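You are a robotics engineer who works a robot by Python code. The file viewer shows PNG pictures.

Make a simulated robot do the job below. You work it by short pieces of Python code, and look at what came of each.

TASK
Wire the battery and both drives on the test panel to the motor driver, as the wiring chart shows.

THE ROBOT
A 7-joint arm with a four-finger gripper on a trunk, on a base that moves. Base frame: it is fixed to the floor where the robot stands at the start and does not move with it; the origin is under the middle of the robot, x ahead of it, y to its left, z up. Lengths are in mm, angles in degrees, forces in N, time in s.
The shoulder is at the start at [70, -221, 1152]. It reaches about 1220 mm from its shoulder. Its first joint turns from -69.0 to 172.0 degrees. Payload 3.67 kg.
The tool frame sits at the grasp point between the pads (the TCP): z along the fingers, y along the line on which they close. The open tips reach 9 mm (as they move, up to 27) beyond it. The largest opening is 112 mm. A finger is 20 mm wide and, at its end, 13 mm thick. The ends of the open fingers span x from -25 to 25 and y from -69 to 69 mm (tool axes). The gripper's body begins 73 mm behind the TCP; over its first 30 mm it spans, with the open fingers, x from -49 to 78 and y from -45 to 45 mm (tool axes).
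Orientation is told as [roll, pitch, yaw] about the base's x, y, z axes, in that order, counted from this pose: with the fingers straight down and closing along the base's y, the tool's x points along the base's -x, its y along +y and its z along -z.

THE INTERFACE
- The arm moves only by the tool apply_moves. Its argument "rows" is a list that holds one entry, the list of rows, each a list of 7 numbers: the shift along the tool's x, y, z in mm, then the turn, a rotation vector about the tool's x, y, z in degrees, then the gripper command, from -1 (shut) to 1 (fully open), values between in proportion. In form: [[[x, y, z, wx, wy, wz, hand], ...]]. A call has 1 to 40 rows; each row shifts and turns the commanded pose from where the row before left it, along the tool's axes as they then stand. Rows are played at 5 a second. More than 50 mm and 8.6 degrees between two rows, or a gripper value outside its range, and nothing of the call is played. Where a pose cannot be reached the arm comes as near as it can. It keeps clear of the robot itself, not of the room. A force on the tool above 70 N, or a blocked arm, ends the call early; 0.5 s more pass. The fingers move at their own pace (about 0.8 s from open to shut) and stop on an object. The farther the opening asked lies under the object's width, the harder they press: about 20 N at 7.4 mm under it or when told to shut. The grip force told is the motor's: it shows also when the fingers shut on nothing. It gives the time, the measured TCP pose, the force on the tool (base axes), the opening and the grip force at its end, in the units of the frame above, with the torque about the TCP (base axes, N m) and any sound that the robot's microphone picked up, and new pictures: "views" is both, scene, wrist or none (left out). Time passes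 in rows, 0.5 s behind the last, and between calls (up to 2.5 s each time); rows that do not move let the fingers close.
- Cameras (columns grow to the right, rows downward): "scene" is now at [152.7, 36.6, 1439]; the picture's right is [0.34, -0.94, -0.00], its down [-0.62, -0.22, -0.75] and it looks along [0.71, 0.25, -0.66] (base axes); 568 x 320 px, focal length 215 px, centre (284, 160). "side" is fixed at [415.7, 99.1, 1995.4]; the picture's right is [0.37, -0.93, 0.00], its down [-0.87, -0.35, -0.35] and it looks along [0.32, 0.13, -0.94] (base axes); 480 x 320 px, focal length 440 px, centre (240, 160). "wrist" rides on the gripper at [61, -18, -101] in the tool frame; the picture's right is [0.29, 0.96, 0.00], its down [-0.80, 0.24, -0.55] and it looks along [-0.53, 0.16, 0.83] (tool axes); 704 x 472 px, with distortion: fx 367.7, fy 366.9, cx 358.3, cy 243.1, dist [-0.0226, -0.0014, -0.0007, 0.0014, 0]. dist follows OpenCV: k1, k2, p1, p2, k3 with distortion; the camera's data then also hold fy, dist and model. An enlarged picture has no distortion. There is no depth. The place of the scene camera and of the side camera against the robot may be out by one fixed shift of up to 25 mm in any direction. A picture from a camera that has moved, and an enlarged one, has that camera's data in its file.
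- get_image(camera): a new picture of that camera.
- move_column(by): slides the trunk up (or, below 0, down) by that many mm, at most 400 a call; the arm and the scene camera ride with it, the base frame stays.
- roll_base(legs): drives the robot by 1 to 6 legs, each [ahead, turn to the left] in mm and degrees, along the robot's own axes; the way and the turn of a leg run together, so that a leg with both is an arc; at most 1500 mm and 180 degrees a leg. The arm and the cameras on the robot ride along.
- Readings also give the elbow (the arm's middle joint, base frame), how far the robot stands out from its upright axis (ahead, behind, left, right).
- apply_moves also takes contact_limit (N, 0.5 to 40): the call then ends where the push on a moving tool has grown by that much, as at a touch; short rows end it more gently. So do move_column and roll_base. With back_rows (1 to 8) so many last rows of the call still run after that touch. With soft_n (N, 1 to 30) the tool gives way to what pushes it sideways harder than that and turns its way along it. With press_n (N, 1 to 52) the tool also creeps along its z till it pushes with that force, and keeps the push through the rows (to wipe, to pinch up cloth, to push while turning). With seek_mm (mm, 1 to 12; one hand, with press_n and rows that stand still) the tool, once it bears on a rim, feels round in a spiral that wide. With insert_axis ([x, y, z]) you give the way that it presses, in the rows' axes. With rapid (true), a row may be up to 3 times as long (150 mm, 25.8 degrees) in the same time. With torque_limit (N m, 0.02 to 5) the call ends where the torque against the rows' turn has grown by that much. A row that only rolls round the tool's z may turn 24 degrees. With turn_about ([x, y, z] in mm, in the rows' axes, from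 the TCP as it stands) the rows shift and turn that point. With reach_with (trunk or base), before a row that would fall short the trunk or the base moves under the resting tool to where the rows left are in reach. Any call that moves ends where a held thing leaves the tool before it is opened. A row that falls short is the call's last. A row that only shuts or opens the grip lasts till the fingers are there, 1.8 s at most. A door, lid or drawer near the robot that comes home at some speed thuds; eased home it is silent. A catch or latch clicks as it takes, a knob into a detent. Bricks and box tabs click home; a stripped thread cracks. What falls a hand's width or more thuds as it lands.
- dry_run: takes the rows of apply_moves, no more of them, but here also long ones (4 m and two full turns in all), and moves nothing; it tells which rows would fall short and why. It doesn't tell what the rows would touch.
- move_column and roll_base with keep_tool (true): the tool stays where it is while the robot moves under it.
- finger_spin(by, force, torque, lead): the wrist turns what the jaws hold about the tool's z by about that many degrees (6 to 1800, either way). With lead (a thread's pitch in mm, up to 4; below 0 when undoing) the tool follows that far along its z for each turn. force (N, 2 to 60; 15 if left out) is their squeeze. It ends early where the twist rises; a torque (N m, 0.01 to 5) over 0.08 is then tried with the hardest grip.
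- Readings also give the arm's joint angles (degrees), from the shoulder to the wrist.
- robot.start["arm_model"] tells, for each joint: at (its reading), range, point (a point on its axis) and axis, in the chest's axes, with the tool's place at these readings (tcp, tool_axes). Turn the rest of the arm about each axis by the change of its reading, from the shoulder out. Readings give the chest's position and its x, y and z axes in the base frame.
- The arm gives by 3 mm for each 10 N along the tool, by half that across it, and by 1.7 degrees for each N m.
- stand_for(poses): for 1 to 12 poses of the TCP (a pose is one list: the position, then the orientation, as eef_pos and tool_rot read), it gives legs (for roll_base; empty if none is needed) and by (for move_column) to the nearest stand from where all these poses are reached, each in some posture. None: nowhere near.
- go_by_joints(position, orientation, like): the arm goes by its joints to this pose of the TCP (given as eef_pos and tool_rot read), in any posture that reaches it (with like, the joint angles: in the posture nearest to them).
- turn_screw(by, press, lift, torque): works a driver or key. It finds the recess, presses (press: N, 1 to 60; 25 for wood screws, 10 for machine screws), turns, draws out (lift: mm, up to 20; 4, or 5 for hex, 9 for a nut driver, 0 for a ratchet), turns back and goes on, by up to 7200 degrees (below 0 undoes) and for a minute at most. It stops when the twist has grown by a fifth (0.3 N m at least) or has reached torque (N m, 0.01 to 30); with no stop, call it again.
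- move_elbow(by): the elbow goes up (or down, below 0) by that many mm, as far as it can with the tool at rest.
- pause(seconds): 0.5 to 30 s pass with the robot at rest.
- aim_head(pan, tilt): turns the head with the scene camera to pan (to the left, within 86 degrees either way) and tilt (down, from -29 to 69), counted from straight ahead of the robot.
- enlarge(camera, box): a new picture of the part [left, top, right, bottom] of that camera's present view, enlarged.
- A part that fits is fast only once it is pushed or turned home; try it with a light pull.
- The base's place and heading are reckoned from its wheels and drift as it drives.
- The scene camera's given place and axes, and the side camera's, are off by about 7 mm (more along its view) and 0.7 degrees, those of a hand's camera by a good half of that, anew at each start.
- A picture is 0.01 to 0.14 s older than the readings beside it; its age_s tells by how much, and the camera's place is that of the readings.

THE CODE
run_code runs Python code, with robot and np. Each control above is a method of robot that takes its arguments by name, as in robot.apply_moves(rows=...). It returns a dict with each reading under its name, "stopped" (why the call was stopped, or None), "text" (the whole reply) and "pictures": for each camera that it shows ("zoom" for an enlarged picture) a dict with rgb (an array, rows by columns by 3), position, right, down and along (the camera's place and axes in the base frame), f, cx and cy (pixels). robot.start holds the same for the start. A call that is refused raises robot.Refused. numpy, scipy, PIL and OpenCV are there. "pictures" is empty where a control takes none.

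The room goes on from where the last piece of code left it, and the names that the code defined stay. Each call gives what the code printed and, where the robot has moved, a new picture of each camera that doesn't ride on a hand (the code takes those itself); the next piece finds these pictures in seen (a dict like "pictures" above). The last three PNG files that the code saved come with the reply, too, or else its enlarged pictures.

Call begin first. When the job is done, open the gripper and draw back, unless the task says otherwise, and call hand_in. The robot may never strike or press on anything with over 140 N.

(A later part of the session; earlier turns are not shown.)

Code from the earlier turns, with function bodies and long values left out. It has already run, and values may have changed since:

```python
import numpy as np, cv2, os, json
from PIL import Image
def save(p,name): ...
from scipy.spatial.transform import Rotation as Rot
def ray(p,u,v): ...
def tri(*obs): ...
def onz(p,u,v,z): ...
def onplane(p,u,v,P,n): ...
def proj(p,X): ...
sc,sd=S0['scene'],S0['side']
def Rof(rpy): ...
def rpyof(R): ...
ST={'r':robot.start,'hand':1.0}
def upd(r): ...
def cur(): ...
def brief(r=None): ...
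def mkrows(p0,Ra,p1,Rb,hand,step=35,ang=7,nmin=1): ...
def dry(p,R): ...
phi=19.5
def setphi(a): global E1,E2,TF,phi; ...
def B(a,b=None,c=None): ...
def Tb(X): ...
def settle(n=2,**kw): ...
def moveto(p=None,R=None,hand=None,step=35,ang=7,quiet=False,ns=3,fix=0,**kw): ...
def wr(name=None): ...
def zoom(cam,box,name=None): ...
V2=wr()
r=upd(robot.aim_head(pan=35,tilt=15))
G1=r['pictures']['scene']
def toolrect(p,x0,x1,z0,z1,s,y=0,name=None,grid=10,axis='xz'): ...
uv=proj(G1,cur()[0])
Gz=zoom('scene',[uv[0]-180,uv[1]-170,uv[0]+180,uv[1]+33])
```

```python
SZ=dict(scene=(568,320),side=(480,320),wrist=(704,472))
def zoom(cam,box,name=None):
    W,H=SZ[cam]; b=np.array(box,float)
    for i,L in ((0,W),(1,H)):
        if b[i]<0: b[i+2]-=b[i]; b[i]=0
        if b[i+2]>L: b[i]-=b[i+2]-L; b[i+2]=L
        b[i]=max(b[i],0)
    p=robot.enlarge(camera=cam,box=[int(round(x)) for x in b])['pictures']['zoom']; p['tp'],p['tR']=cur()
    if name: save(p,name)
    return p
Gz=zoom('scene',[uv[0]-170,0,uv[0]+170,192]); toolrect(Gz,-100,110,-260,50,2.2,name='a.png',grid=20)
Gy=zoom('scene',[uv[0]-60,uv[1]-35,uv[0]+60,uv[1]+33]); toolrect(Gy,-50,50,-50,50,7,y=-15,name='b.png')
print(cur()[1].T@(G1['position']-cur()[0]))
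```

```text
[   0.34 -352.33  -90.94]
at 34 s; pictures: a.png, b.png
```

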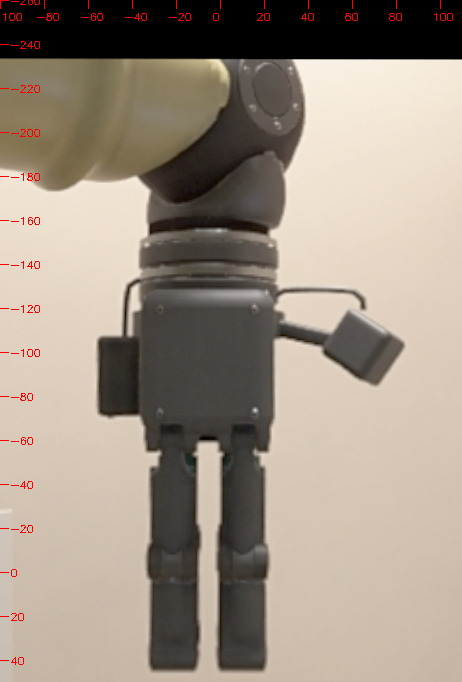

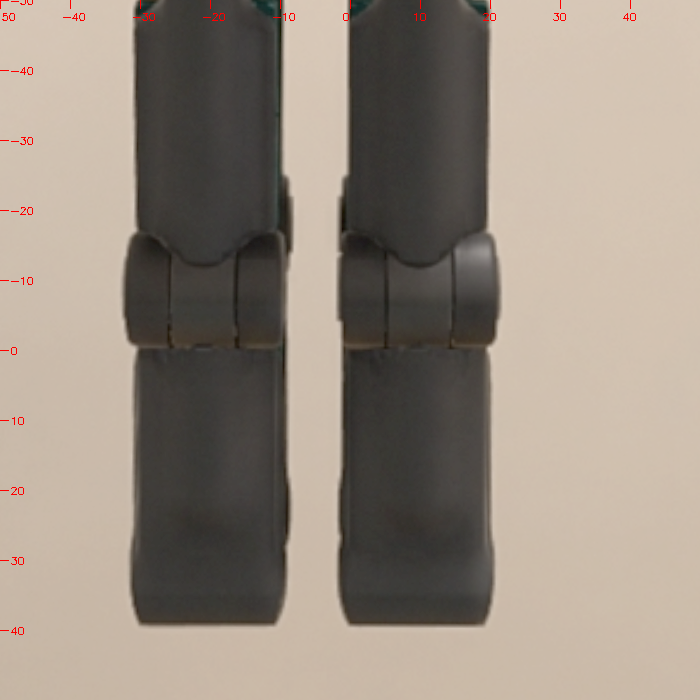

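```python
moveto([440,272,1400],Rof([0,0,35]),ns=4)
G1=robot.get_image(camera='scene')['pictures']['scene']
uv=proj(G1,cur()[0]); print(uv)
Gz=zoom('scene',[uv[0]-170,0,uv[0]+170,192]); toolrect(Gz,-100,110,-260,50,2.2,name='a.png',grid=20,axis='yz')
Gy=zoom('scene',[uv[0]-60,uv[1]-35,uv[0]+60,uv[1]+33]); toolrect(Gy,-50,50,-50,50,7,y=25,name='b.png',axis='yz')
print(cur()[1].T@(G1['position']-cur()[0]))
zoom('wrist',[250,100,490,340],'c.png')
```

```text
t 37.5 pos [438.2, 271.8, 1400.2] rot [0.1, -0.2, 34.9] F [-0.4, -0.3, -0.3] T [0.0, 0.0, 0.01] gap 14.0 0.1 J [129.9, 0.6, 104.1, 87.2, 130.2, 102.7, -118.4] elb [462.7, -191.1, 1494.6]  
[283.95 159.91]
[348.17  -0.57 -94.62]
at 38 s; pictures: scene, side, a.png, b.png, c.png
```

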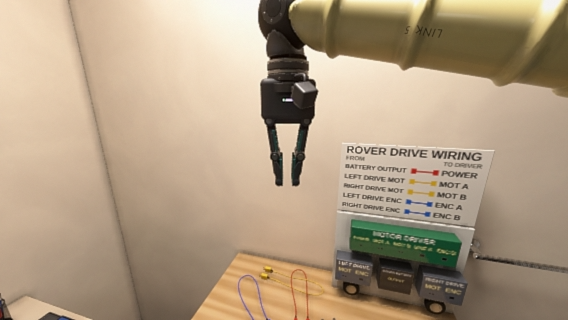

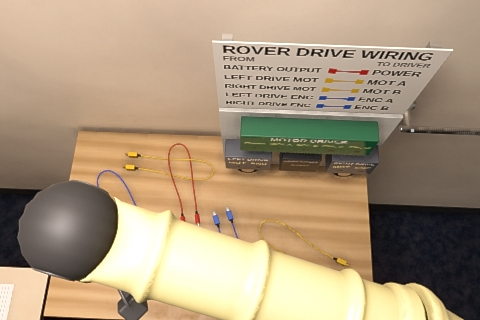

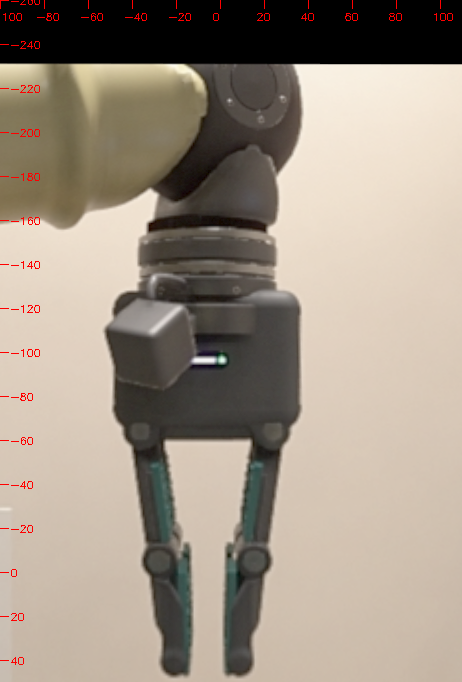

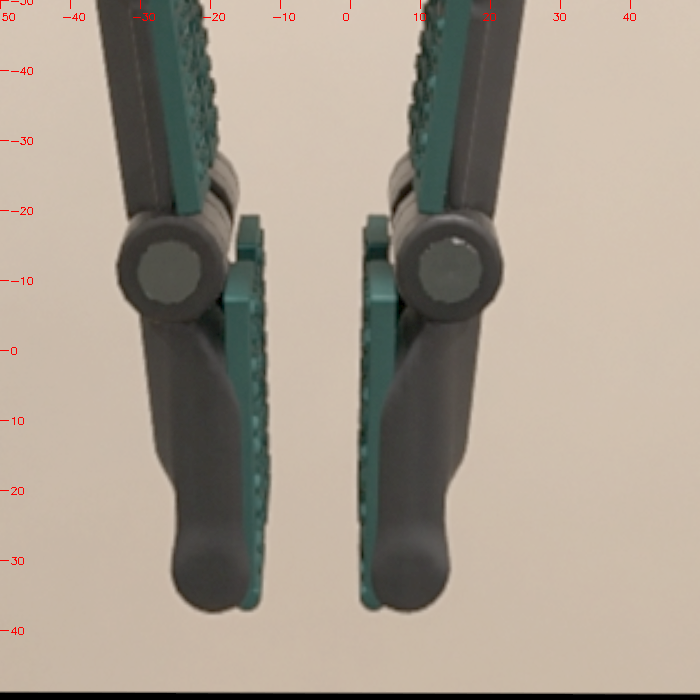

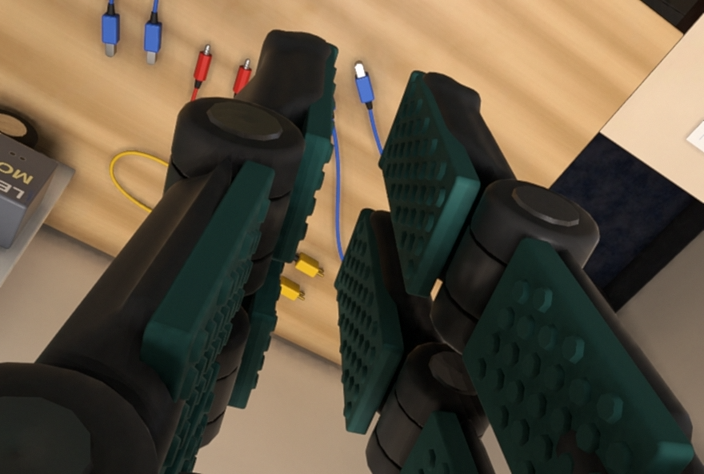

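```python
upd(robot.aim_head(pan=10,tilt=38))
moveto(B(560,0,1150),Rof([0,-10,phi]),hand=1,quiet=True)
moveto(B(700,-150,1040),Rof([0,-55,phi]),ns=4)
SOCK={k:B(*v) for k,v in dict(LMOT=(829,-15.3,904.5),LENC=(829,-71.3,904.5),BAT=(829,-178,904.8),RMOT=(829,-284.7,905),RENC=(829,-340.6,905),PWR=(829.5,-57.5,1039),MOTA=(829.5,-117.5,1039),MOTB=(829.5,-177.5,1039),ENCA=(829.5,-237.5,1039),ENCB=(829.5,-297.5,1039)).items()}
def projN(p,W):
    c=(W-p['position'])@np.array([p['right'],p['down'],p['along']]).T
    x=c[...,0]/c[...,2];y=c[...,1]/c[...,2]
    if p.get('dist') is not None:
        k1,k2,p1,p2,k3=p['dist'];r2=x*x+y*y;k=1+k1*r2+k2*r2*r2
        x,y=x*k+2*p1*x*y+p2*(r2+2*x*x),y*k+p1*(r2+2*y*y)+2*p2*x*y
    return p['cx']+p['f']*x,p['cy']+p.get('fy',p['f'])*y
def rect(p,C,ax,ay,hw,hh,s,off=0.5):
    xs=(np.arange(int(2*hw*s))+.5)/s-hw;ys=(np.arange(int(2*hh*s))+.5)/s-hh
    X,Y=np.meshgrid(xs,ys);W=np.array(C)+X[...,None]*np.array(ax)+Y[...,None]*np.array(ay)
    u,v=projN(p,W)
    return cv2.remap(p['rgb'],(u-off).astype('f4'),(v-off).astype('f4'),cv2.INTER_LINEAR)
EZ=np.array([0,0,1.])
def zoomat(cam,V,X,w=90,name=None):
    W,H=SZ[cam];u,v=proj(V,X);h=w*H/W
    return zoom(cam,[u-w/2,v-h/2,u+w/2,v+h/2],name)
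def gam(im,g=.7): return (255*(im/255.)**g).astype('u1')
V=wr('a.png');ims=[]
for k in ['PWR','MOTA','MOTB','BAT','LMOT','LENC']:
    z=zoomat('wrist',V,SOCK[k]); ims.append(gam(rect(z,SOCK[k],-E2,-EZ,10,8,20)))
Image.fromarray(np.vstack([np.hstack(ims[:3]),np.hstack(ims[3:])])).save('b.png')
```

```text
t 43.5 pos [710.9, 94.4, 1039.7] rot [-0.1, -54.8, 19.6] F [0.0, 0.0, 0.3] T [0.0, 0.0, -0.02] gap 112.3 0.0 J [110.9, 26.7, 70.1, 123.8, 41.3, 65.5, -83.9] elb [524.0, -423.2, 1312.1]
at 43 s; pictures: scene, side, a.png, b.png
```

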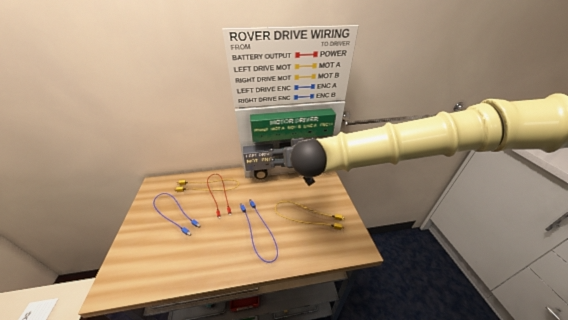

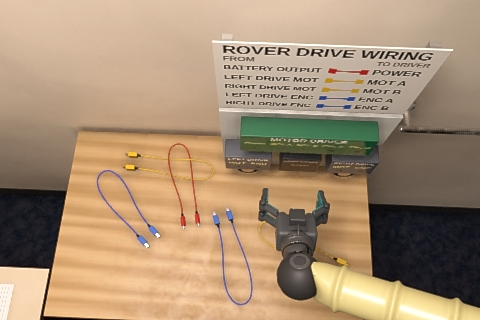

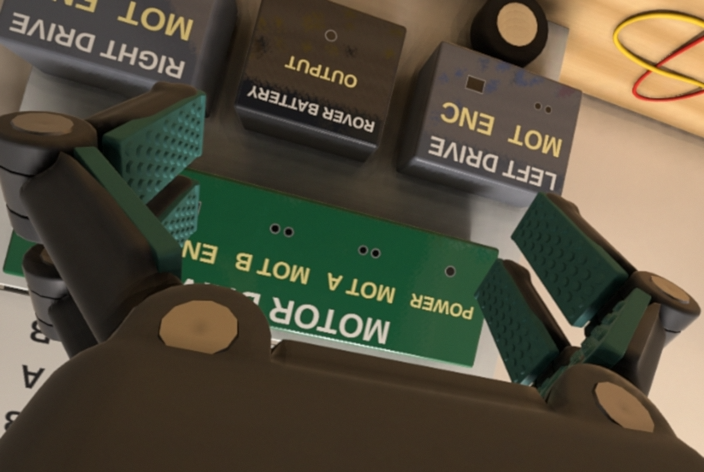

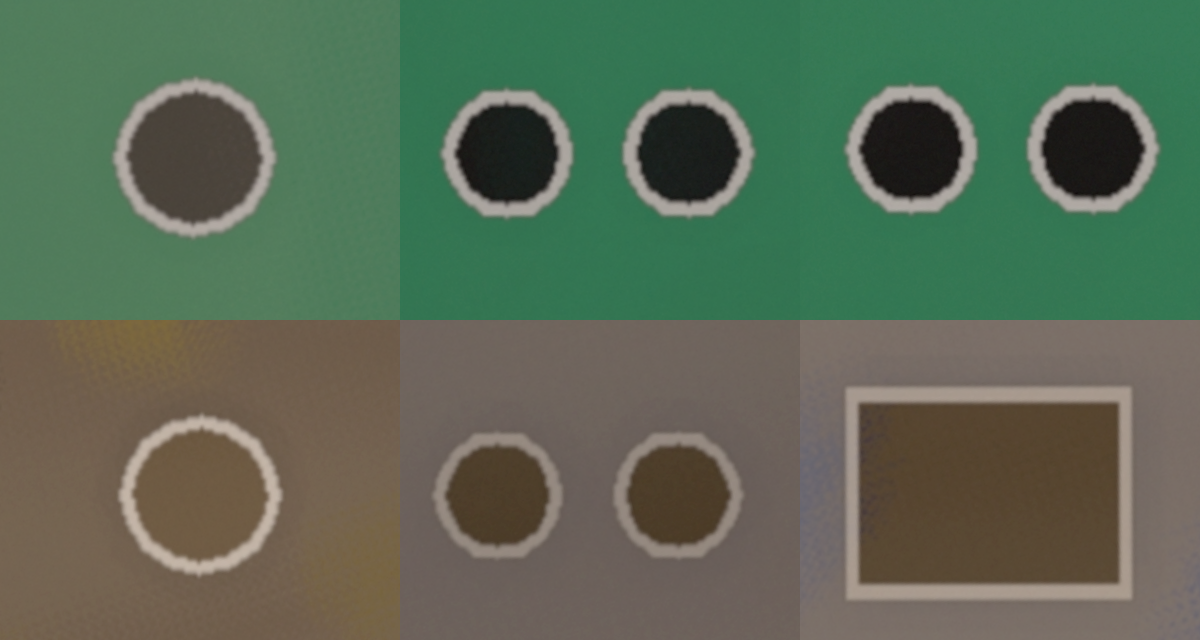

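```python
KIND=dict(LMOT='m',RMOT='m',MOTA='m',MOTB='m',LENC='e',RENC='e',ENCA='e',ENCB='e',BAT='p',PWR='p')
def templ(kind,s=12):
    hw,hh=(9,4.6) if kind=='m' else ((8.5,6.5) if kind=='e' else (5.3,5.3))
    nx,ny=int(hw*s)*2,int(hh*s)*2;ss=4
    X,Y=np.meshgrid(((np.arange(nx*ss)+.5)/ss-nx/2)/s,((np.arange(ny*ss)+.5)/ss-ny/2)/s)
    if kind=='p': r=np.hypot(X,Y);t=(r>3.25)&(r<3.95)
    elif kind=='m': r=np.hypot(abs(X)-4.5,Y);t=(r>2.5)&(r<3.2)
    else: t=(abs(X)<7.2)&(abs(Y)<5.2)&~((abs(X)<6.5)&(abs(Y)<4.5))
    return cv2.resize(t.astype('f4'),(nx,ny),interpolation=cv2.INTER_AREA)
def hp(g,s): return cv2.GaussianBlur(g,(0,0),0.08*s)-cv2.GaussianBlur(g,(0,0),0.6*s)
def findsock(z,k,C=None,rng=8,s=12):
    C=SOCK[k] if C is None else C
    hw,hh=9+rng,7+rng
    im=rect(z,C,-E2,-EZ,hw,hh,s).astype('f4').min(2)
    T=templ(KIND[k],s)
    m=cv2.matchTemplate(hp(im,s),hp(T,s),cv2.TM_CCOEFF_NORMED)
    _,sc_,_,(i,j)=cv2.minMaxLoc(m)
    if not(0<i<m.shape[1]-1 and 0<j<m.shape[0]-1): return None,0
    di=.5*(m[j,i-1]-m[j,i+1])/(m[j,i-1]-2*m[j,i]+m[j,i+1]);dj=.5*(m[j-1,i]-m[j+1,i])/(m[j-1,i]-2*m[j,i]+m[j+1,i])
    x=(i+di+T.shape[1]/2)/s-hw;y=(j+dj+T.shape[0]/2)/s-hh
    return C-E2*x-EZ*y,sc_
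def camR(p): 
    M=np.array([p['right'],p['down'],p['along']]).T;u,_,vt=np.linalg.svd(M);return u@vt
def collect(keys=None,thr=0.75):
    V=wr();o={}
    for k in keys or SOCK:
        if (SOCK[k]-V['position'])@V['along']<30: continue
        u,v=proj(V,SOCK[k])
        if not(15<u<689 and 15<v<385): continue
        z=zoomat('wrist',V,SOCK[k],100);X,s_=findsock(z,k)
        if s_>thr:
            c=camR(z).T@(X-z['position']);o[k]=c[:2]/c[2]
    V['obs']=o;print({k:1 for k in o}.keys());return V
CAL=[collect()]
def look(campos,target,roll=0):
    # tool pose so that the wrist camera sits at campos and looks at target (table frame); roll 0 = camera below hand
    a=B(target)-B(campos);a/=np.linalg.norm(a)
    Rb=Rof([0,-57.5,phi])@CR0
    ax=np.cross(Rb[:,2],a);Rc=Rot.from_rotvec(ax/np.linalg.norm(ax)*np.arcsin(np.linalg.norm(ax))).as_matrix()@Rb
    Rc=Rot.from_rotvec(a*np.radians(roll)).as_matrix()@Rc
    R=Rc@CR0.T;return B(campos)-R@CP0,R
CP0=np.array([61.3,-18.3,-101.3]);CR0=V2['tR'].T@camR(V2)
for cp,tg,ro in [((560,-250,1020),(829,-230,1000),0),((600,-60,1050),(829,-150,1000),20),((600,-330,1060),(829,-200,1000),-30),((580,-150,1150),(829,-180,1000),0),((580,-180,1020),(829,-180,980),-70),((580,-180,1020),(829,-180,980),60)]:
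    p,R=look(cp,tg,ro);print(Tb(p),rpyof(R),dry(p,R))
```

```text
dict_keys(['LMOT', 'LENC', 'BAT', 'PWR', 'MOTA', 'MOTB'])
[ 678.98 -241.9  1008.49] [ -1.42 -53.37  15.79] every row is in reach
[ 708.76 -102.67 1023.45] [ 19.37 -41.42 -27.73] every row is in reach
[ 702.1  -274.21 1031.43] [-39.36 -40.5   73.66] every row is in reach
[ 680.62 -163.07 1086.29] [ -9.52 -27.1   11.37] every row is in reach
[ 698.23 -182.75 1000.82] [-79.1  -15.69  72.44] every row is in reach
[ 697.95 -178.09  999.04] [ 57.55 -15.62 -33.47] every row is in reach
at 43 s; pictures: scene, side, 092_zoom.png, 093_zoom.png, 094_zoom.png
```

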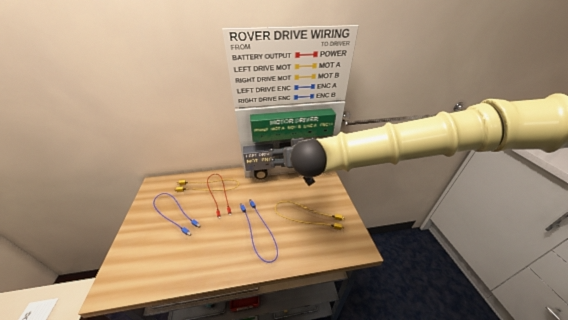

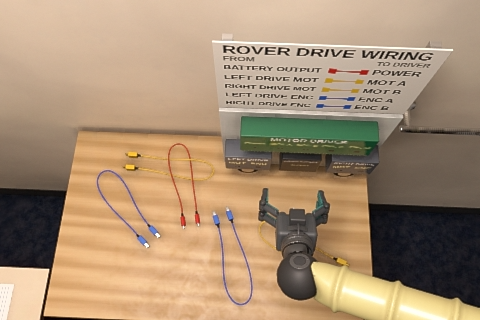

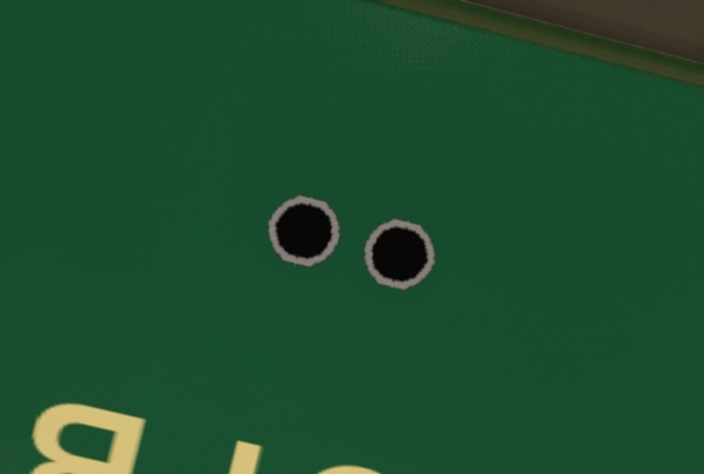

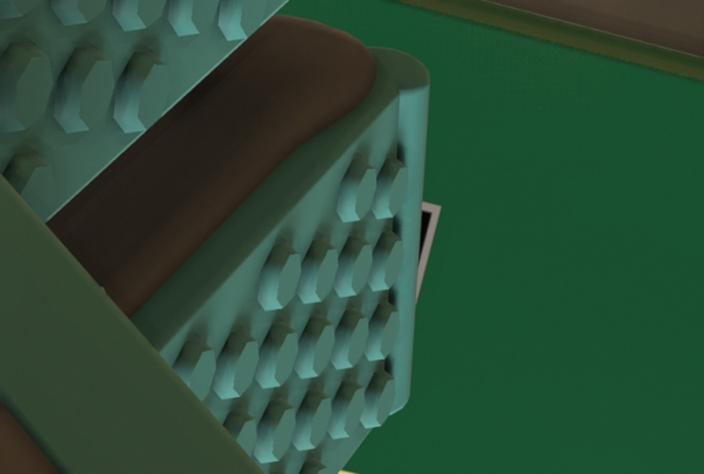

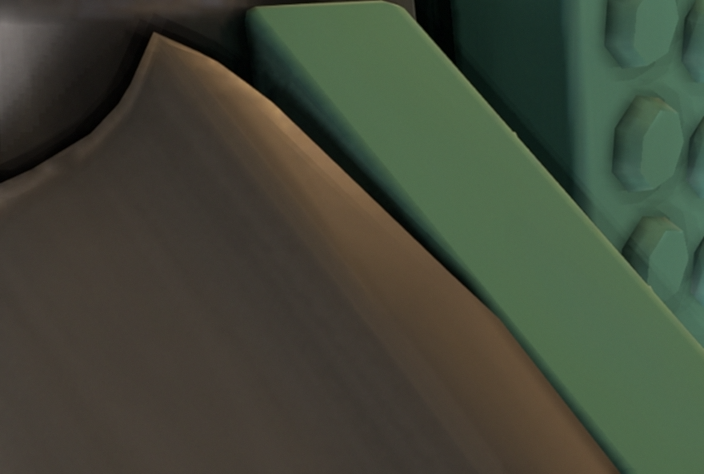

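```python
for cp,tg,ro in [((560,-250,1020),(829,-230,1000),0),((600,-60,1050),(829,-150,1000),20),((580,-180,1020),(829,-180,980),60),((580,-150,1150),(829,-180,1000),0),((520,-200,1000),(829,-180,1000),0),((600,-330,1060),(829,-200,1000),-30),((580,-180,1020),(829,-180,980),-70)]:
    p,R=look(cp,tg,ro);moveto(p,R,ns=5,quiet=True);CAL.append(collect())
brief()
def Rs(th,side=1):
    t=np.radians(th);z=side*E2*np.cos(t)+E1*np.sin(t);x=-E1*np.cos(t)+side*E2*np.sin(t)
    return np.array([x,np.cross(z,x),z]).T
print(dry(B(720,-200,1000),Rs(8)))
save(CAL[-1],'a.png')
```

```text
dict_keys(['LMOT', 'LENC', 'BAT', 'RMOT', 'RENC', 'MOTB', 'ENCA', 'ENCB'])
  !! off by 6.1947637052712 0.3830083786537157 time: 47.2
eef_pos: [707.2, 141.4, 1019.9]
tool_rot: [19.1, -41.1, -27.6]
wrist_force: [0.2, 0.6, -0.2]
mean force: [0.05, 0.09, -0.07]
ft_torque: [0.02, -0.01, 0.01]
finger_gap: 112.3
gripper_force: 0.0
joint angles: [105.3, 16.0, 77.9, 114.7, 55.8, 84.7, -56.3]
elbow: [565.4, -326.7, 1281.9]
joints allow a turn about the tool's z of: [260.0, -140.0]
trunk travel left (down, up): [-600.0, 240.0]
robot x, y, heading: [3.0, -1.9, -0.1]
stands out: [747.0, 280.0, 300.0, 407.0]
chest position: [0.6, -0.2, 1154.5]
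chest axes: [[1.0, 0.0002, -0.0003], [-0.0002, 1.0, 0.0001], [0.0003, -0.0001, 1.0]]
head pan, tilt: [9.9, 38.0]
dict_keys(['LMOT', 'LENC', 'BAT', 'RMOT', 'MOTA', 'MOTB'])
  !! off by 4.329585555561562 0.2523957723066395 time: 50.4
eef_pos: [713.1, 65.0, 999.8]
tool_rot: [57.8, -15.7, -33.5]
wrist_force: [-0.5, 1.2, 0.9]
mean force: [-0.14, 0.47, 0.08]
ft_torque: [0.01, 0.0, 0.0]
finger_gap: 112.3
gripper_force: 0.1
joint angles: [88.9, 42.1, 86.4, 123.8, 40.8, 43.0, -51.3]
elbow: [481.6, -543.2, 1140.5]
joints allow a turn about the tool's z of: [270.0, -260.0]
trunk travel left (down, up): [-600.0, 240.0]
robot x, y, heading: [3.0, -1.9, -0.1]
stands out: [747.0, 280.0, 300.0, 622.0]
chest position: [0.7, -0.4, 1149.0]
chest axes: [[1.0, 0.0, -0.0002], [0.0, 1.0, 0.0002], [0.0002, -0.0002, 1.0]]
head pan, tilt: [9.9, 38.0]
dict_keys(['LENC', 'BAT', 'RMOT', 'PWR', 'MOTA', 'MOTB'])
dict_keys(['LENC', 'BAT', 'RMOT', 'RENC', 'MOTA', 'MOTB', 'ENCA', 'ENCB'])
  !! off by 4.084812334852208 0.3665718834609302 time: 55.7
eef_pos: [669.8, 34.3, 995.6]
tool_rot: [-0.6, -57.7, 14.6]
wrist_force: [-0.3, -0.1, -0.5]
mean force: [0.02, 0.31, 0.09]
ft_torque: [-0.01, -0.01, -0.02]
finger_gap: 112.3
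gripper_force: 0.1
joint angles: [110.0, 30.2, 64.4, 132.6, 31.6, 73.3, -73.8]
elbow: [513.2, -456.5, 1295.8]
joints allow a turn about the tool's z of: [330.0, -160.0]
trunk travel left (down, up): [-600.0, 240.0]
robot x, y, heading: [3.0, -1.9, -0.1]
stands out: [708.0, 280.0, 300.0, 544.0]
chest position: [-0.9, -0.8, 1152.7]
chest axes: [[1.0, -0.0001, -0.0003], [0.0001, 1.0, 0.0005], [0.0003, -0.0005, 1.0]]
head pan, tilt: [9.9, 38.0]
dict_keys(['LMOT', 'LENC', 'BAT', 'RMOT', 'RENC', 'PWR', 'MOTA', 'MOTB', 'ENCA', 'ENCB'])
dict_keys(['BAT', 'RMOT', 'MOTA', 'MOTB', 'ENCA', 'ENCB'])
dict_keys(['BAT', 'MOTB', 'ENCA'])
t 60.6 pos [719.6, 59.9, 1002.4] rot [-79.3, -15.5, 72.7] F [0.2, 0.2, 0.6] T [-0.01, 0.01, -0.01] gap 112.3 0.0 J [122.0, 0.4, 46.2, 120.1, 40.2, 96.7, -110.2] elb [524.3, -199.7, 1403.9]  
every row is in reach
at 61 s; pictures: scene, side, a.png
```

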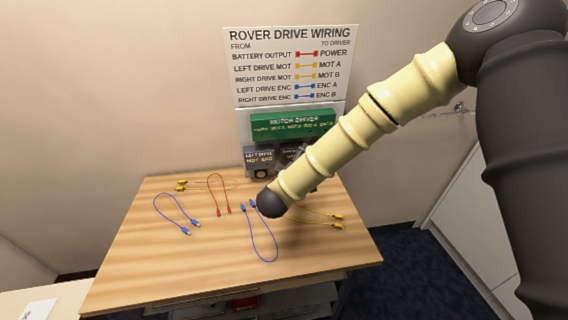

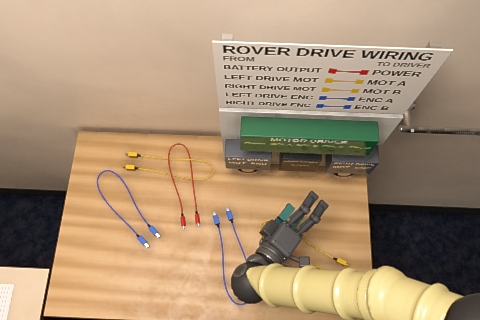

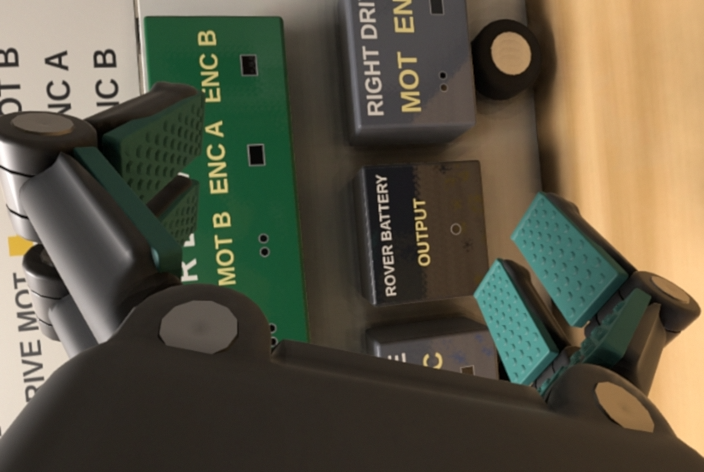

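```python
moveto(B(680,-200,1030),Rof([0,-30,phi]),quiet=True,ns=5);CAL.append(collect())
for pp,th in [((700,-250,1000),25),((720,-300,1030),12),((720,-150,1030),15),((720,-200,940),15),((700,-370,970),20)]:
    t=dry(B(pp),Rs(th))
    if 'every' not in t: print(pp,t);continue
    moveto(B(pp),Rs(th),ns=5);CAL.append(collect())
save(CAL[-1],'a.png')
from scipy.optimize import least_squares
KEYS=list(SOCK)
def solvecal(CAL):
    n=len(CAL)
    def unpack(x):
        cp=x[:3];cr=CR0@Rot.from_rotvec(x[3:6]).as_matrix();S=x[6:36].reshape(10,3);D=x[36:].reshape(n,6);return cp,cr,S,D
    def res(x):
        cp,cr,S,D=unpack(x);r=[]
        for V,d in zip(CAL,D):
            # two noisy readings of the tool pose: eef and camera
            Rc=camR(V)@CRN.T; pc=V['position']-Rc@CPN
            R=Rot.from_rotvec(d[3:]).as_matrix()@Rc;p=(V['tp']+pc)/2+d[:3]
            r+=list(d[:3]/0.6)+list(np.degrees(d[3:])/0.06)
            for k,o in V['obs'].items():
                c=(R@cr).T@(S[KEYS.index(k)]-p-R@cp);r+=list((c[:2]/c[2]-o)/0.0003)
        return np.array(r)
    x0=np.r_[CP0,0,0,0,np.array([SOCK[k] for k in KEYS]).ravel(),np.zeros(6*n)]
    s=least_squares(res,x0,loss='soft_l1',f_scale=2,x_scale='jac');return unpack(s.x),s
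CPN=np.mean([V['tR'].T@(V['position']-V['tp']) for V in CAL],0);CRN=Rot.from_matrix([V['tR'].T@camR(V) for V in CAL]).mean().as_matrix()
print(CPN,np.std([V['tR'].T@(V['position']-V['tp']) for V in CAL],0),np.degrees(np.std([Rot.from_matrix(V['tR'].T@camR(V)@CRN.T).as_rotvec() for V in CAL],0)))
(cp,cr,S,D),s=solvecal(CAL)
print(cp,np.degrees(Rot.from_matrix(CRN.T@cr).as_rotvec()),np.sqrt(np.mean(s.fun**2)),np.abs(s.fun).max())
print('sd',np.sqrt(np.diag(np.linalg.inv(s.jac.T@s.jac)))[:9])
for k,X in zip(KEYS,S): print(k,Tb(X))
print(D[:,:3].std(0),np.degrees(D[:,3:]).std(0))
```

```text
dict_keys(['LENC', 'BAT', 'RMOT'])
t 67.6 pos [742.5, -2.9, 998.7] rot [90.2, 0.1, -5.6] F [-0.1, -0.5, 0.4] T [0.01, 0.01, 0.01] gap 112.3 0.1 J [54.3, 45.7, 119.9, 104.7, 145.2, 34.3, -165.3] elb [394.0, -569.8, 940.5]  
dict_keys(['PWR', 'ENCA'])
t 69.1 pos [780.1, -41.1, 1030.6] rot [90.1, 0.3, 7.6] F [0.9, -0.5, -0.1] T [0.02, 0.0, 0.0] gap 112.3 0.1 J [54.8, 39.7, 129.1, 91.5, 144.9, 59.4, -163.7] elb [427.2, -529.1, 932.0]  
dict_keys([])
t 71.3 pos [728.7, 97.7, 1029.1] rot [90.0, -0.1, 4.2] F [-0.4, 0.2, -0.2] T [0.0, -0.05, 0.0] gap 112.3 0.0 J [56.0, 34.0, 122.6, 100.9, 135.7, 41.6, -156.3] elb [453.1, -486.1, 918.0]  
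dict_keys(['BAT', 'PWR'])
t 73.0 pos [745.4, 52.1, 942.3] rot [89.8, -0.1, 4.8] F [0.7, -0.3, 0.2] T [0.0, 0.01, 0.0] gap 112.3 0.1 J [48.7, 35.1, 125.4, 95.7, 138.4, 48.6, -166.3] elb [417.2, -499.1, 874.5]  
dict_keys(['PWR', 'MOTB'])
t 75.1 pos [784.7, -115.1, 971.8] rot [90.3, 0.1, -0.5] F [-0.2, -0.1, 0.1] T [0.02, -0.02, 0.02] gap 112.3 0.0 J [47.5, 45.7, 132.3, 92.7, 146.0, 56.1, -169.1] elb [370.0, -574.2, 908.4]  
dict_keys(['BAT', 'RMOT'])
[  61.75  -18.68 -101.44] [0.83 0.9  0.91] [0.09 0.09 0.1 ]
[  60.1   -20.52 -107.36] [-0.28  0.2  -0.03] 0.43132521086498626 1.5318506830039755
sd [0.66 0.41 0.77 0.   0.   0.   0.6  0.67 0.49]
LMOT [825.44 -16.04 909.61]
LENC [825.53 -72.17 909.71]
BAT [ 825.66 -179.39  909.99]
RMOT [ 825.76 -286.59  910.2 ]
RENC [ 825.74 -342.66  910.33]
PWR [ 825.57  -58.82 1044.95]
MOTA [ 825.68 -118.95 1045.12]
MOTB [ 825.78 -179.08 1045.24]
ENCA [ 825.86 -239.19 1045.37]
ENCB [ 825.97 -299.32 1045.49]
[0.44 0.41 0.48] [0.04 0.03 0.02]
at 75 s; pictures: scene, side, a.png
```

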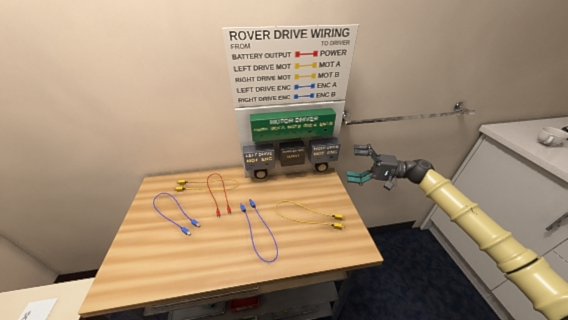

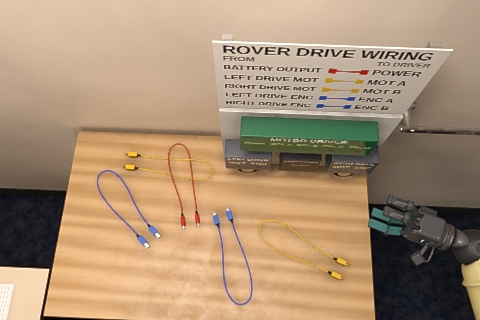

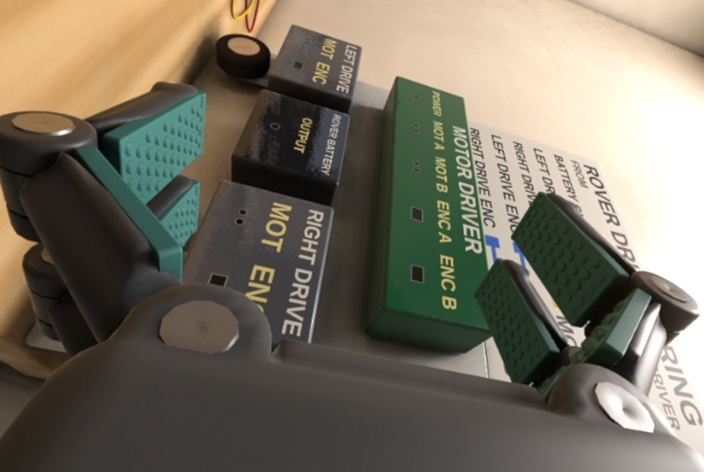

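```python
CP,CR=cp.copy(),cr.copy()
SOCK={k:X.copy() for k,X in zip(KEYS,S)}
def bestpose(p):
    Rc=camR(p)@CRN.T; pc=p['position']-Rc@CPN
    return (p['tp']+pc)/2,Rc
def setcam(p,tp,tR):
    p['bp'],p['bR']=tp,tR; Rc=tR@CR
    p['position']=tp+tR@CP;p['right'],p['down'],p['along']=Rc.T;return p
def fixcam(p):
    p['raw']={k:p[k] for k in('position','right','down','along')}
    return setcam(p,*bestpose(p))
def wr(name=None):
    r=robot.get_image(camera='wrist'); p=r['pictures']['wrist']; p['tp'],p['tR']=cur(); fixcam(p)
    if name: save(p,name)
    return p
_zoom0=zoom
def zoom(cam,box,name=None):
    p=_zoom0(cam,box,name)
    return fixcam(p) if cam=='wrist' else p
AM=robot.start['arm_model'];AQ=np.array(AM['at']);APt=np.array(AM['point']);AAx=np.array(AM['axis']);AAx/=np.linalg.norm(AAx,axis=1)[:,None];ARG=np.array(AM['range'])
def fk(q,chest=None):
    chest=np.array(ST['r']['chest position']) if chest is None else np.array(chest)
    R=np.eye(3);t=np.zeros(3);pts=[]
    for i in range(7):
        pts.append(R@APt[i]+t+chest)
        Ri=Rot.from_rotvec(AAx[i]*np.radians(q[i]-AQ[i])).as_matrix()
        t=t+R@(APt[i]-Ri@APt[i]);R=R@Ri
    return R@np.array(AM['tcp'])+t+chest,R@np.array(AM['tool_axes']).T,pts
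def ik(p,R,q0,ez=None,chest=None,w=0.02):
    q0=np.array(q0,float)
    def f(q):
        a,b,pts=fk(q,chest);r=np.r_[a-p,200*Rot.from_matrix(R.T@b).as_rotvec(),w*(q-q0)]
        return r if ez is None else np.r_[r,0.05*(pts[3][2]-ez)]
    s=least_squares(f,np.clip(q0,ARG[:,0]+1,ARG[:,1]-1),bounds=(ARG[:,0],ARG[:,1]));return s.x,np.linalg.norm(s.fun[:6])
print(fk(ST['r']['joint angles'])[0],ST['r']['eef_pos'])
qB=[119,10,65,110,-63,-67,70]
for k in ['LMOT','BAT','RENC','PWR','ENCB']:
    for ez in (1350,1200):
        q,e=ik(SOCK[k]-40*E1-17*E2,Rs(8),[100,30,70,90,0,-70,0],ez);print(k,q.round(),round(e,1),Tb(fk(q)[2][3]),Tb(fk(q)[2][5]))
moveto(B(600,-200,1100),Rof([0,0,phi]),ns=3)
```

```text
[ 783.7  -115.76  972.4 ] [784.7, -115.1, 971.8]
LMOT [112. -13.  12.  82.  91. -82. -61.] 0.2 [ 485.94 -279.23 1308.48] [ 754.45 -252.37  909.85]
LMOT [ 98.  12.  48.  82.  52. -53. -50.] 0.0 [ 445.25 -484.77 1196.11] [ 754.57 -252.39  909.68]
BAT [110.  -2.   6.  78.  81. -89. -58.] 0.2 [ 470.77 -375.7  1297.01] [ 754.61 -415.7   910.29]
BAT [ 98.  22.  45.  78.  43. -63. -44.] 0.0 [ 395.17 -559.11 1196.16] [ 754.77 -415.73  910.06]
RENC [106.   7.   2.  68.  74. -98. -52.] 0.4 [ 448.01 -458.14 1261.8 ] [ 754.5 -578.9  910.8]
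RENC [ 99.  27.  38.  67.  40. -79. -39.] 0.0 [ 366.78 -591.59 1194.98] [ 754.83 -579.    910.41]
PWR [115.  11.  37.  87.  65. -62. -48.] 0.0 [ 417.2  -462.55 1344.71] [ 754.68 -295.16 1045.03]
PWR [ 97.  24.  67.  87.  29. -44. -28.] 0.0 [ 388.28 -567.18 1198.25] [ 754.68 -295.16 1045.01]
ENCB [116.  18.  22.  77.  58. -82. -42.] 0.0 [ 375.58 -528.94 1341.67] [ 755.06 -535.65 1045.58]
ENCB [ 98.  36.  63.  77.  21. -66. -21.] 0.0 [ 311.14 -641.61 1198.57] [ 755.07 -535.66 1045.55]
t 78.9 pos [632.6, 11.7, 1095.8] rot [-0.4, 0.1, 19.4] F [0.3, -0.9, 0.2] T [0.02, 0.02, -0.01] gap 112.3 0.1 J [99.4, 30.0, 98.2, 110.5, 102.1, 99.5, -117.4] elb [528.3, -452.7, 1236.4]  
  !! off by 4.20802759750843 0.42418168637990034 time: 78.9
eef_pos: [632.6, 11.7, 1095.8]
tool_rot: [-0.4, 0.1, 19.4]
wrist_force: [0.3, -0.9, 0.2]
mean force: [-0.36, -0.33, -0.24]
ft_torque: [0.02, 0.02, -0.01]
finger_gap: 112.3
gripper_force: 0.1
joint angles: [99.4, 30.0, 98.2, 110.5, 102.1, 99.5, -117.4]
elbow: [528.3, -452.7, 1236.4]
joints allow a turn about the tool's z of: [330.0, -50.0]
trunk travel left (down, up): [-600.0, 240.0]
robot x, y, heading: [3.0, -1.9, -0.1]
stands out: [684.0, 280.0, 300.0, 530.0]
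chest position: [1.5, -0.4, 1153.1]
chest axes: [[1.0, 0.0001, -0.0004], [-0.0001, 1.0, 0.0005], [0.0004, -0.0005, 1.0]]
head pan, tilt: [9.9, 38.0]
at 79 s; pictures: scene, side
```

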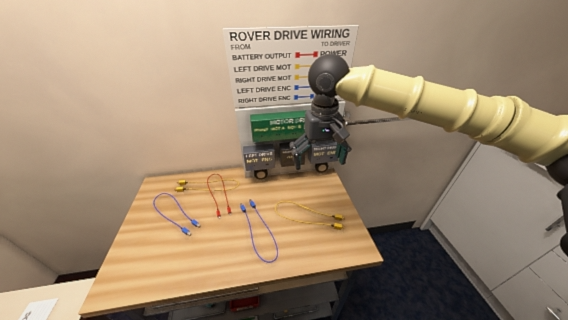

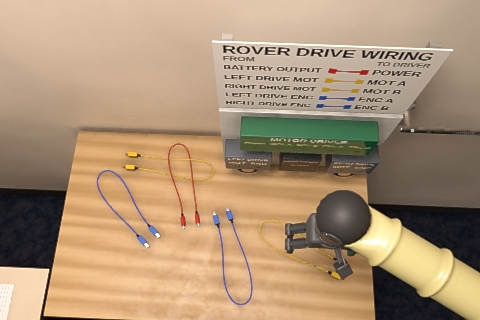

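```python
moveto(B(520,-100,1090),Rof([0,0,phi]),ns=3)
q,e=ik(B(520,-100,1090),Rof([0,0,phi]),[115,15,70,115,-70,-75,70],1400);print(q,e)
r=upd(robot.go_by_joints(position=list(map(float,B(520,-100,1090))),orientation=[0,0,phi],like=list(map(float,q))));brief()
settle(3);brief()
```

```text
t 80.5 pos [523.3, 83.5, 1089.4] rot [0.0, -0.1, 19.6] F [0.2, -0.2, 0.1] T [0.05, 0.02, 0.0] gap 112.3 0.1 J [100.9, 23.3, 98.5, 119.4, 104.9, 96.0, -101.8] elb [550.8, -393.9, 1250.7]  
  !! off by 4.235018051179263 0.14142134726243621 time: 80.5
eef_pos: [523.3, 83.5, 1089.4]
tool_rot: [0.0, -0.1, 19.6]
wrist_force: [0.2, -0.2, 0.1]
mean force: [-0.48, 0.38, 0.09]
ft_torque: [0.05, 0.02, 0.0]
finger_gap: 112.3
gripper_force: 0.1
joint angles: [100.9, 23.3, 98.5, 119.4, 104.9, 96.0, -101.8]
elbow: [550.8, -393.9, 1250.7]
joints allow a turn about the tool's z of: [320.0, -70.0]
trunk travel left (down, up): [-600.0, 240.0]
robot x, y, heading: [3.0, -1.9, -0.1]
stands out: [631.0, 280.0, 300.0, 470.0]
chest position: [1.4, -0.3, 1152.9]
chest axes: [[1.0, 0.0001, -0.0003], [-0.0001, 1.0, 0.0004], [0.0003, -0.0004, 1.0]]
head pan, tilt: [9.9, 38.0]
[120.99  23.13  78.12 119.79 -64.41 -77.49  71.31] 0.0009089759571789281
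t 87.7 pos [523.7, 80.0, 1090.7] rot [0.0, 0.0, 19.4] F [-0.5, -0.1, -0.1] T [0.0, -0.02, 0.0] gap 112.3 0.0 J [124.7, 22.2, 74.4, 119.5, -62.0, -74.3, 69.4] elb [483.7, -385.5, 1425.1]  
t 88.3 pos [523.8, 80.0, 1090.6] rot [0.0, 0.0, 19.4] F [-0.5, -0.4, -0.1] T [0.03, -0.01, 0.01] gap 112.3 0.1 J [124.7, 22.2, 74.4, 119.5, -62.0, -74.3, 69.4] elb [483.7, -385.5, 1425.1]
at 88 s; pictures: scene, side
```

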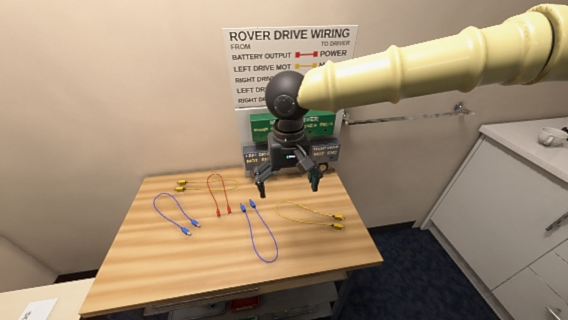

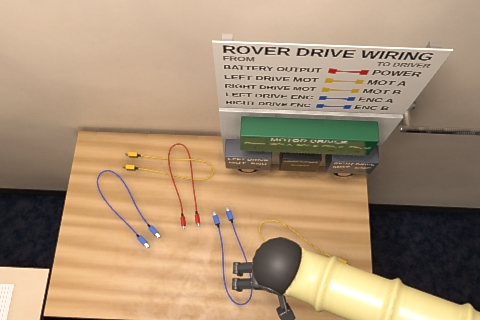

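```python
def pose():
    p=robot.get_image(camera='wrist')['pictures']['wrist'];p['tp'],p['tR']=cur();return bestpose(p)
def goto(p=None,R=None,hand=None,tol=1.2,n=2,quiet=False,**kw):
    p0,R_=cur();p=p0 if p is None else np.array(p,float);R=R_ if R is None else R
    if hand is not None: ST['hand']=hand
    for i in range(n+1):
        p0,Ra=pose()
        e=np.linalg.norm(p0-p);ea=np.degrees(Rot.from_matrix(Ra.T@R).magnitude())
        if i>0 and (e<tol and ea<0.25 or e>15): break
        rows=mkrows(p0,Ra,p,R,ST['hand'],kw.get('step',35),kw.get('ang',7))+[[0,0,0,0,0,0,float(ST['hand'])]]*3
        a={k:v for k,v in kw.items() if k not in('step','ang')}
        for j in range(0,len(rows),40):
            r=upd(robot.apply_moves(rows=[rows[j:j+40]],**a))
            if r['stopped']: break
        if r['stopped']: break
    if not quiet or r['stopped'] or e>15 and n>0: tbrief()
    return r
def tbrief():
    r=ST['r'];print('T',Tb(r['eef_pos']).round(1),'rot',r['tool_rot'],'F',Tb(r.get('mean force') or r['wrist_force']).round(1),'Tq',Tb(r['ft_torque']),'gap',r['finger_gap'],r['gripper_force'],'J',np.round(r['joint angles']).astype(int).tolist(),'elbT',Tb(r['elbow']).round(),('STOP '+str(r['stopped'])) if r['stopped'] else '',[ (k,r[k]) for k in r if 'sound' in k or 'heard' in k] or '')
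def rel(d,rv=None,hand=None,step=20,ang=5,ns=3,quiet=False,about=None,**kw):
    # relative move, d and rv (deg) in table frame
    if hand is not None: ST['hand']=hand
    p0,Ra=cur();R=Ra if rv is None else Rot.from_rotvec(np.radians(B(rv))).as_matrix()@Ra
    rows=mkrows(p0,Ra,p0+B(d),R,ST['hand'],step,ang)+[[0,0,0,0,0,0,float(ST['hand'])]]*ns
    if about is not None: kw['turn_about']=list(map(float,about))
    for j in range(0,len(rows),40):
        r=upd(robot.apply_moves(rows=[rows[j:j+40]],**kw))
        if r['stopped']: break
    if not quiet or r['stopped']: tbrief()
    return r
def gap2h(g): return float(np.clip(g/56-1,-1,1))
def tmap(p,z=826,name='a.png',s=1.0,box=(400,900,-420,520)):
    a0,a1,b0,b1=box;C=B((a0+a1)/2,(b0+b1)/2,z)
    im=rect(p,C,-E2,-E1,(b1-b0)/2,(a1-a0)/2,s).copy()
    g=50 if (a1-a0)>200 else 10
    for a in range(int(np.ceil(a0/g))*g,int(a1),g):
        y=int((a1-a)*s);cv2.line(im,(0,y),(6,y),(0,0,0));cv2.putText(im,str(a),(7,y+4),0,.35,(0,0,0))
    for b in range(int(np.ceil(b0/g))*g,int(b1),g):
        x=int((b1-b)*s);cv2.line(im,(x,0),(x,6),(0,0,0));cv2.putText(im,str(b),(x-12,16),0,.35,(0,0,0))
    if name: Image.fromarray(im).save(name)
    return im
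tmap(sd,name='a.png')
goto(B(520,-110,885),Rof([0,0,phi]),hand=gap2h(14))
wr('b.png')
```

```text
T [ 518.2 -109.   883.7] rot [0.0, 0.2, 19.4] F [-0.1 -0.2 -0.4] Tq [-0.01 -0.02  0.03] gap 13.4 0.1 J [114, 18, 61, 123, -81, -61, 77] elbT [ 393. -511. 1337.]
at 92 s; pictures: scene, side, a.png, b.png
```

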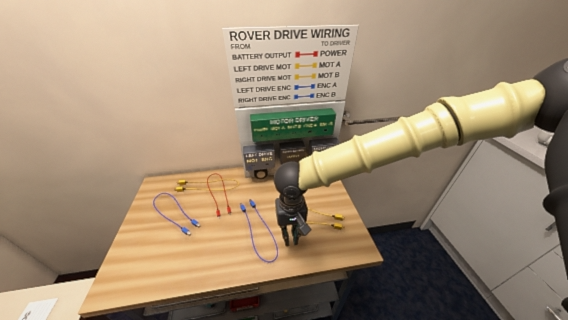

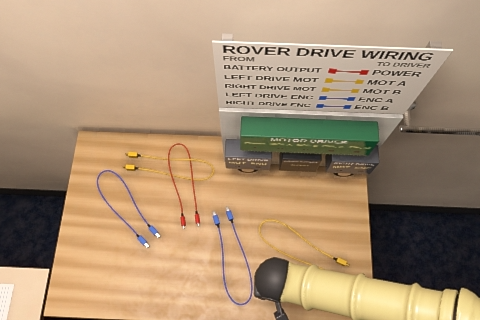

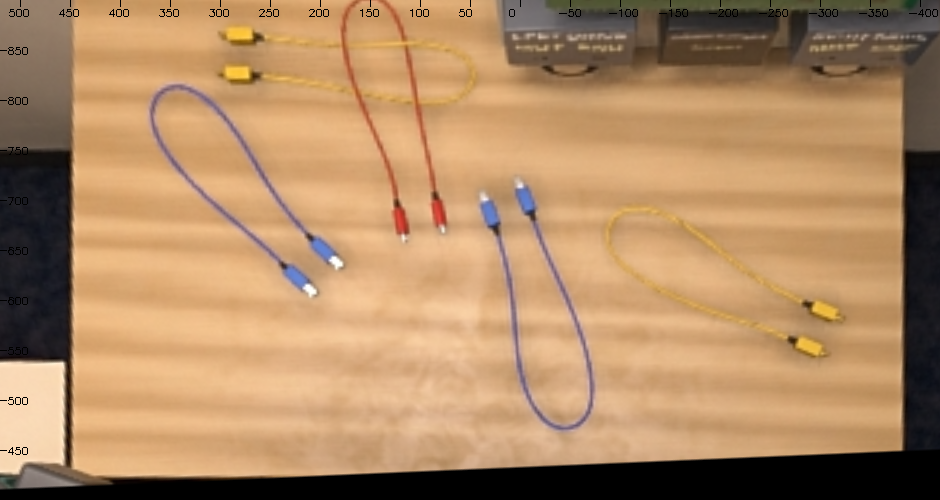

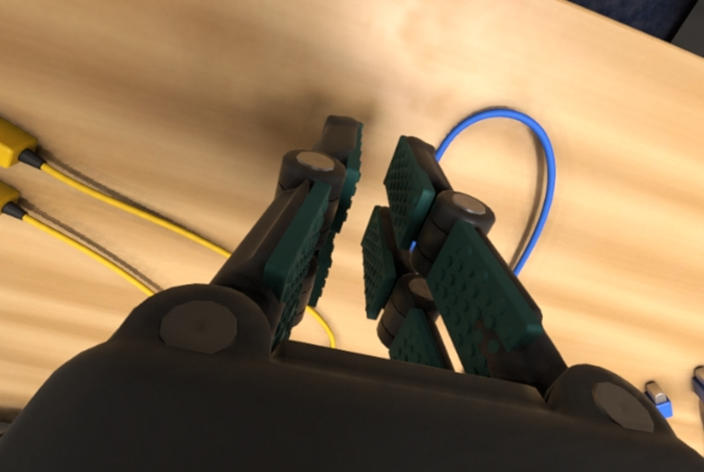

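```python
rel([0,-20,-15],quiet=True)
r=rel([0,0,-40],step=2,contact_limit=3,ns=0);print(r['text']);print(Tb(pose()[0]))
settle(3);tbrief();print(Tb(pose()[0]))
for i in range(4):
    rel([0,0,0.5]);print(Tb(pose()[0]))
rel([0,0,40])
```

```text
T [ 517.2 -127.8  828.1] rot [0.0, 0.3, 19.4] F [-0.6  0.1 -0.1] Tq [0.02 0.05 0.  ] gap 13.4 0.1 J [110, 18, 57, 122, -87, -58, 78] elbT [ 400. -522. 1300.]  
time: 97.6
eef_pos: [530.2, 52.2, 828.1]
tool_rot: [0.0, 0.3, 19.4]
wrist_force: [-0.6, -0.1, -0.1]
ft_torque: [0.0, 0.05, 0.0]
finger_gap: 13.4
gripper_force: 0.1
joint angles: [109.6, 18.4, 57.0, 122.4, -87.0, -58.2, 78.2]
elbow: [551.7, -358.6, 1299.8]
joints allow a turn about the tool's z of: [90.0, -250.0]
trunk travel left (down, up): [-600.0, 240.0]
robot x, y, heading: [3.0, -1.9, -0.1]
stands out: [629.0, 280.0, 300.0, 444.0]
chest position: [-0.0, 0.0, 1152.1]
chest axes: [[1.0, 0.0, -0.0002], [0.0, 1.0, 0.0002], [0.0002, -0.0002, 1.0]]
head pan, tilt: [9.9, 38.0]
[ 517.42 -127.8   827.53]
T [ 517.3 -127.8  828.2] rot [0.0, 0.2, 19.4] F [-0.1 -0.  -0.1] Tq [-0.02 -0.02  0.02] gap 13.4 0.0 J [110, 18, 57, 122, -87, -58, 78] elbT [ 400. -522. 1300.]  
[ 517.49 -127.81  827.64]
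T [ 517.7 -126.8  829.8] rot [0.0, 0.2, 19.4] F [-0.2 -0.1 -0.2] Tq [ 0.01 -0.    0.02] gap 13.4 0.2 J [110, 18, 57, 122, -87, -58, 78] elbT [ 400. -518. 1302.]  
[ 517.54 -127.31  829.07]
T [ 517.7 -126.8  829.8] rot [0.0, 0.2, 19.4] F [0.  0.1 0.2] Tq [-0.01  0.03  0.02] gap 13.4 0.0 J [110, 18, 57, 122, -87, -58, 78] elbT [ 400. -522. 1302.]  
[ 517.54 -127.31  829.01]
T [ 518.4 -127.1  829.7] rot [0.0, 0.2, 19.4] F [ 0.1 -0.   0.1] Tq [0.02 0.02 0.  ] gap 13.4 0.0 J [110, 18, 57, 122, -87, -58, 78] elbT [ 400. -522. 1302.]  
[ 517.58 -127.65  829.82]
T [ 518.4 -127.1  829.7] rot [0.0, 0.2, 19.4] F [-0.2  0.2  0. ] Tq [-0.02 -0.   -0.02] gap 13.4 0.1 J [110, 18, 57, 122, -87, -58, 78] elbT [ 400. -522. 1302.]  
[ 517.58 -127.66  829.82]
T [ 516.5 -127.   870.3] rot [0.0, 0.2, 19.4] F [-0.1 -0.2  0.3] Tq [-0.02  0.02 -0.01] gap 13.4 0.1 J [113, 20, 59, 123, -83, -60, 77] elbT [ 385. -524. 1329.]
at 103 s; pictures: scene, side
```

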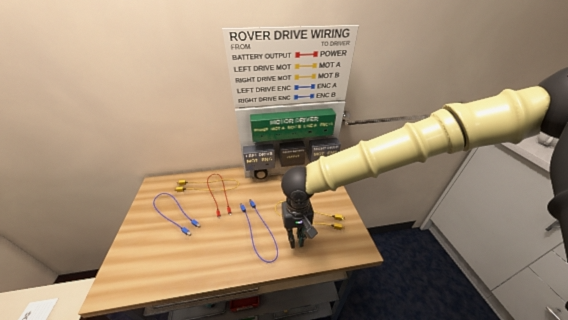

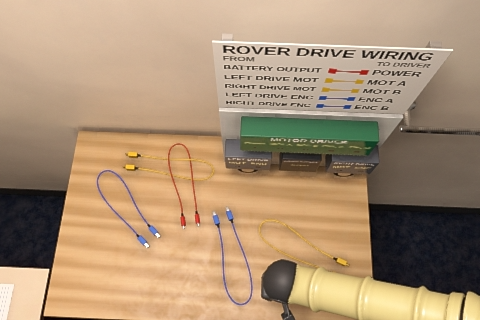

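```python
rel([0,0,-40],quiet=True)
r=rel([0,0,-30],step=1,contact_limit=3,ns=0);print(Tb(pose()[0]))
settle(3);tbrief();print(Tb(pose()[0]))
for i in range(3):
    rel([0,0,0.5]);print(Tb(pose()[0]))
rel([0,0,60])
```

```text
T [ 516.1 -128.2  827.5] rot [0.0, 0.2, 19.4] F [-0.5  0.8  1.1] Tq [ 0.02 -0.01  0.01] gap 13.4 0.0 J [110, 18, 57, 123, -87, -58, 78] elbT [ 401. -520. 1304.] STOP stopped in row 6: the force on the tool changed by as much as was asked; the commanded pose now lies on the row's line, as far along as the tool got 
[ 517.12 -128.51  826.75]
T [ 516.2 -127.5  827.4] rot [0.0, 0.2, 19.4] F [-0.1 -0.1  0.8] Tq [ 0.03 -0.   -0.01] gap 13.4 0.2 J [110, 18, 57, 122, -87, -58, 78] elbT [ 401. -519. 1299.]  
[ 517.14 -127.15  826.69]
T [ 516.2 -127.5  827.4] rot [0.0, 0.2, 19.4] F [-0.3 -0.2  0.6] Tq [-0.03 -0.03 -0.02] gap 13.4 0.0 J [110, 18, 57, 122, -87, -58, 78] elbT [ 401. -519. 1299.]  
[ 517.14 -127.15  826.69]
T [ 518.2 -128.3  828. ] rot [0.0, 0.2, 19.4] F [0.1 0.4 0. ] Tq [ 0.03 -0.    0.02] gap 13.4 0.0 J [110, 18, 57, 122, -87, -58, 78] elbT [ 400. -521. 1305.]  
[ 518.2  -128.17  827.64]
T [ 518.2 -128.3  827.9] rot [0.0, 0.2, 19.4] F [-0.2 -0.1 -0. ] Tq [ 0.01 -0.   -0.04] gap 13.4 0.0 J [110, 18, 57, 122, -87, -58, 78] elbT [ 400. -521. 1305.]  
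[ 518.2  -128.17  827.58]
T [ 517.6 -127.3  888. ] rot [0.1, 0.1, 19.4] F [-0.2  0.3  0.4] Tq [-0.01  0.   -0.01] gap 13.4 0.0 J [114, 20, 60, 124, -81, -61, 76] elbT [ 380. -529. 1342.]
at 111 s; pictures: scene, side
```

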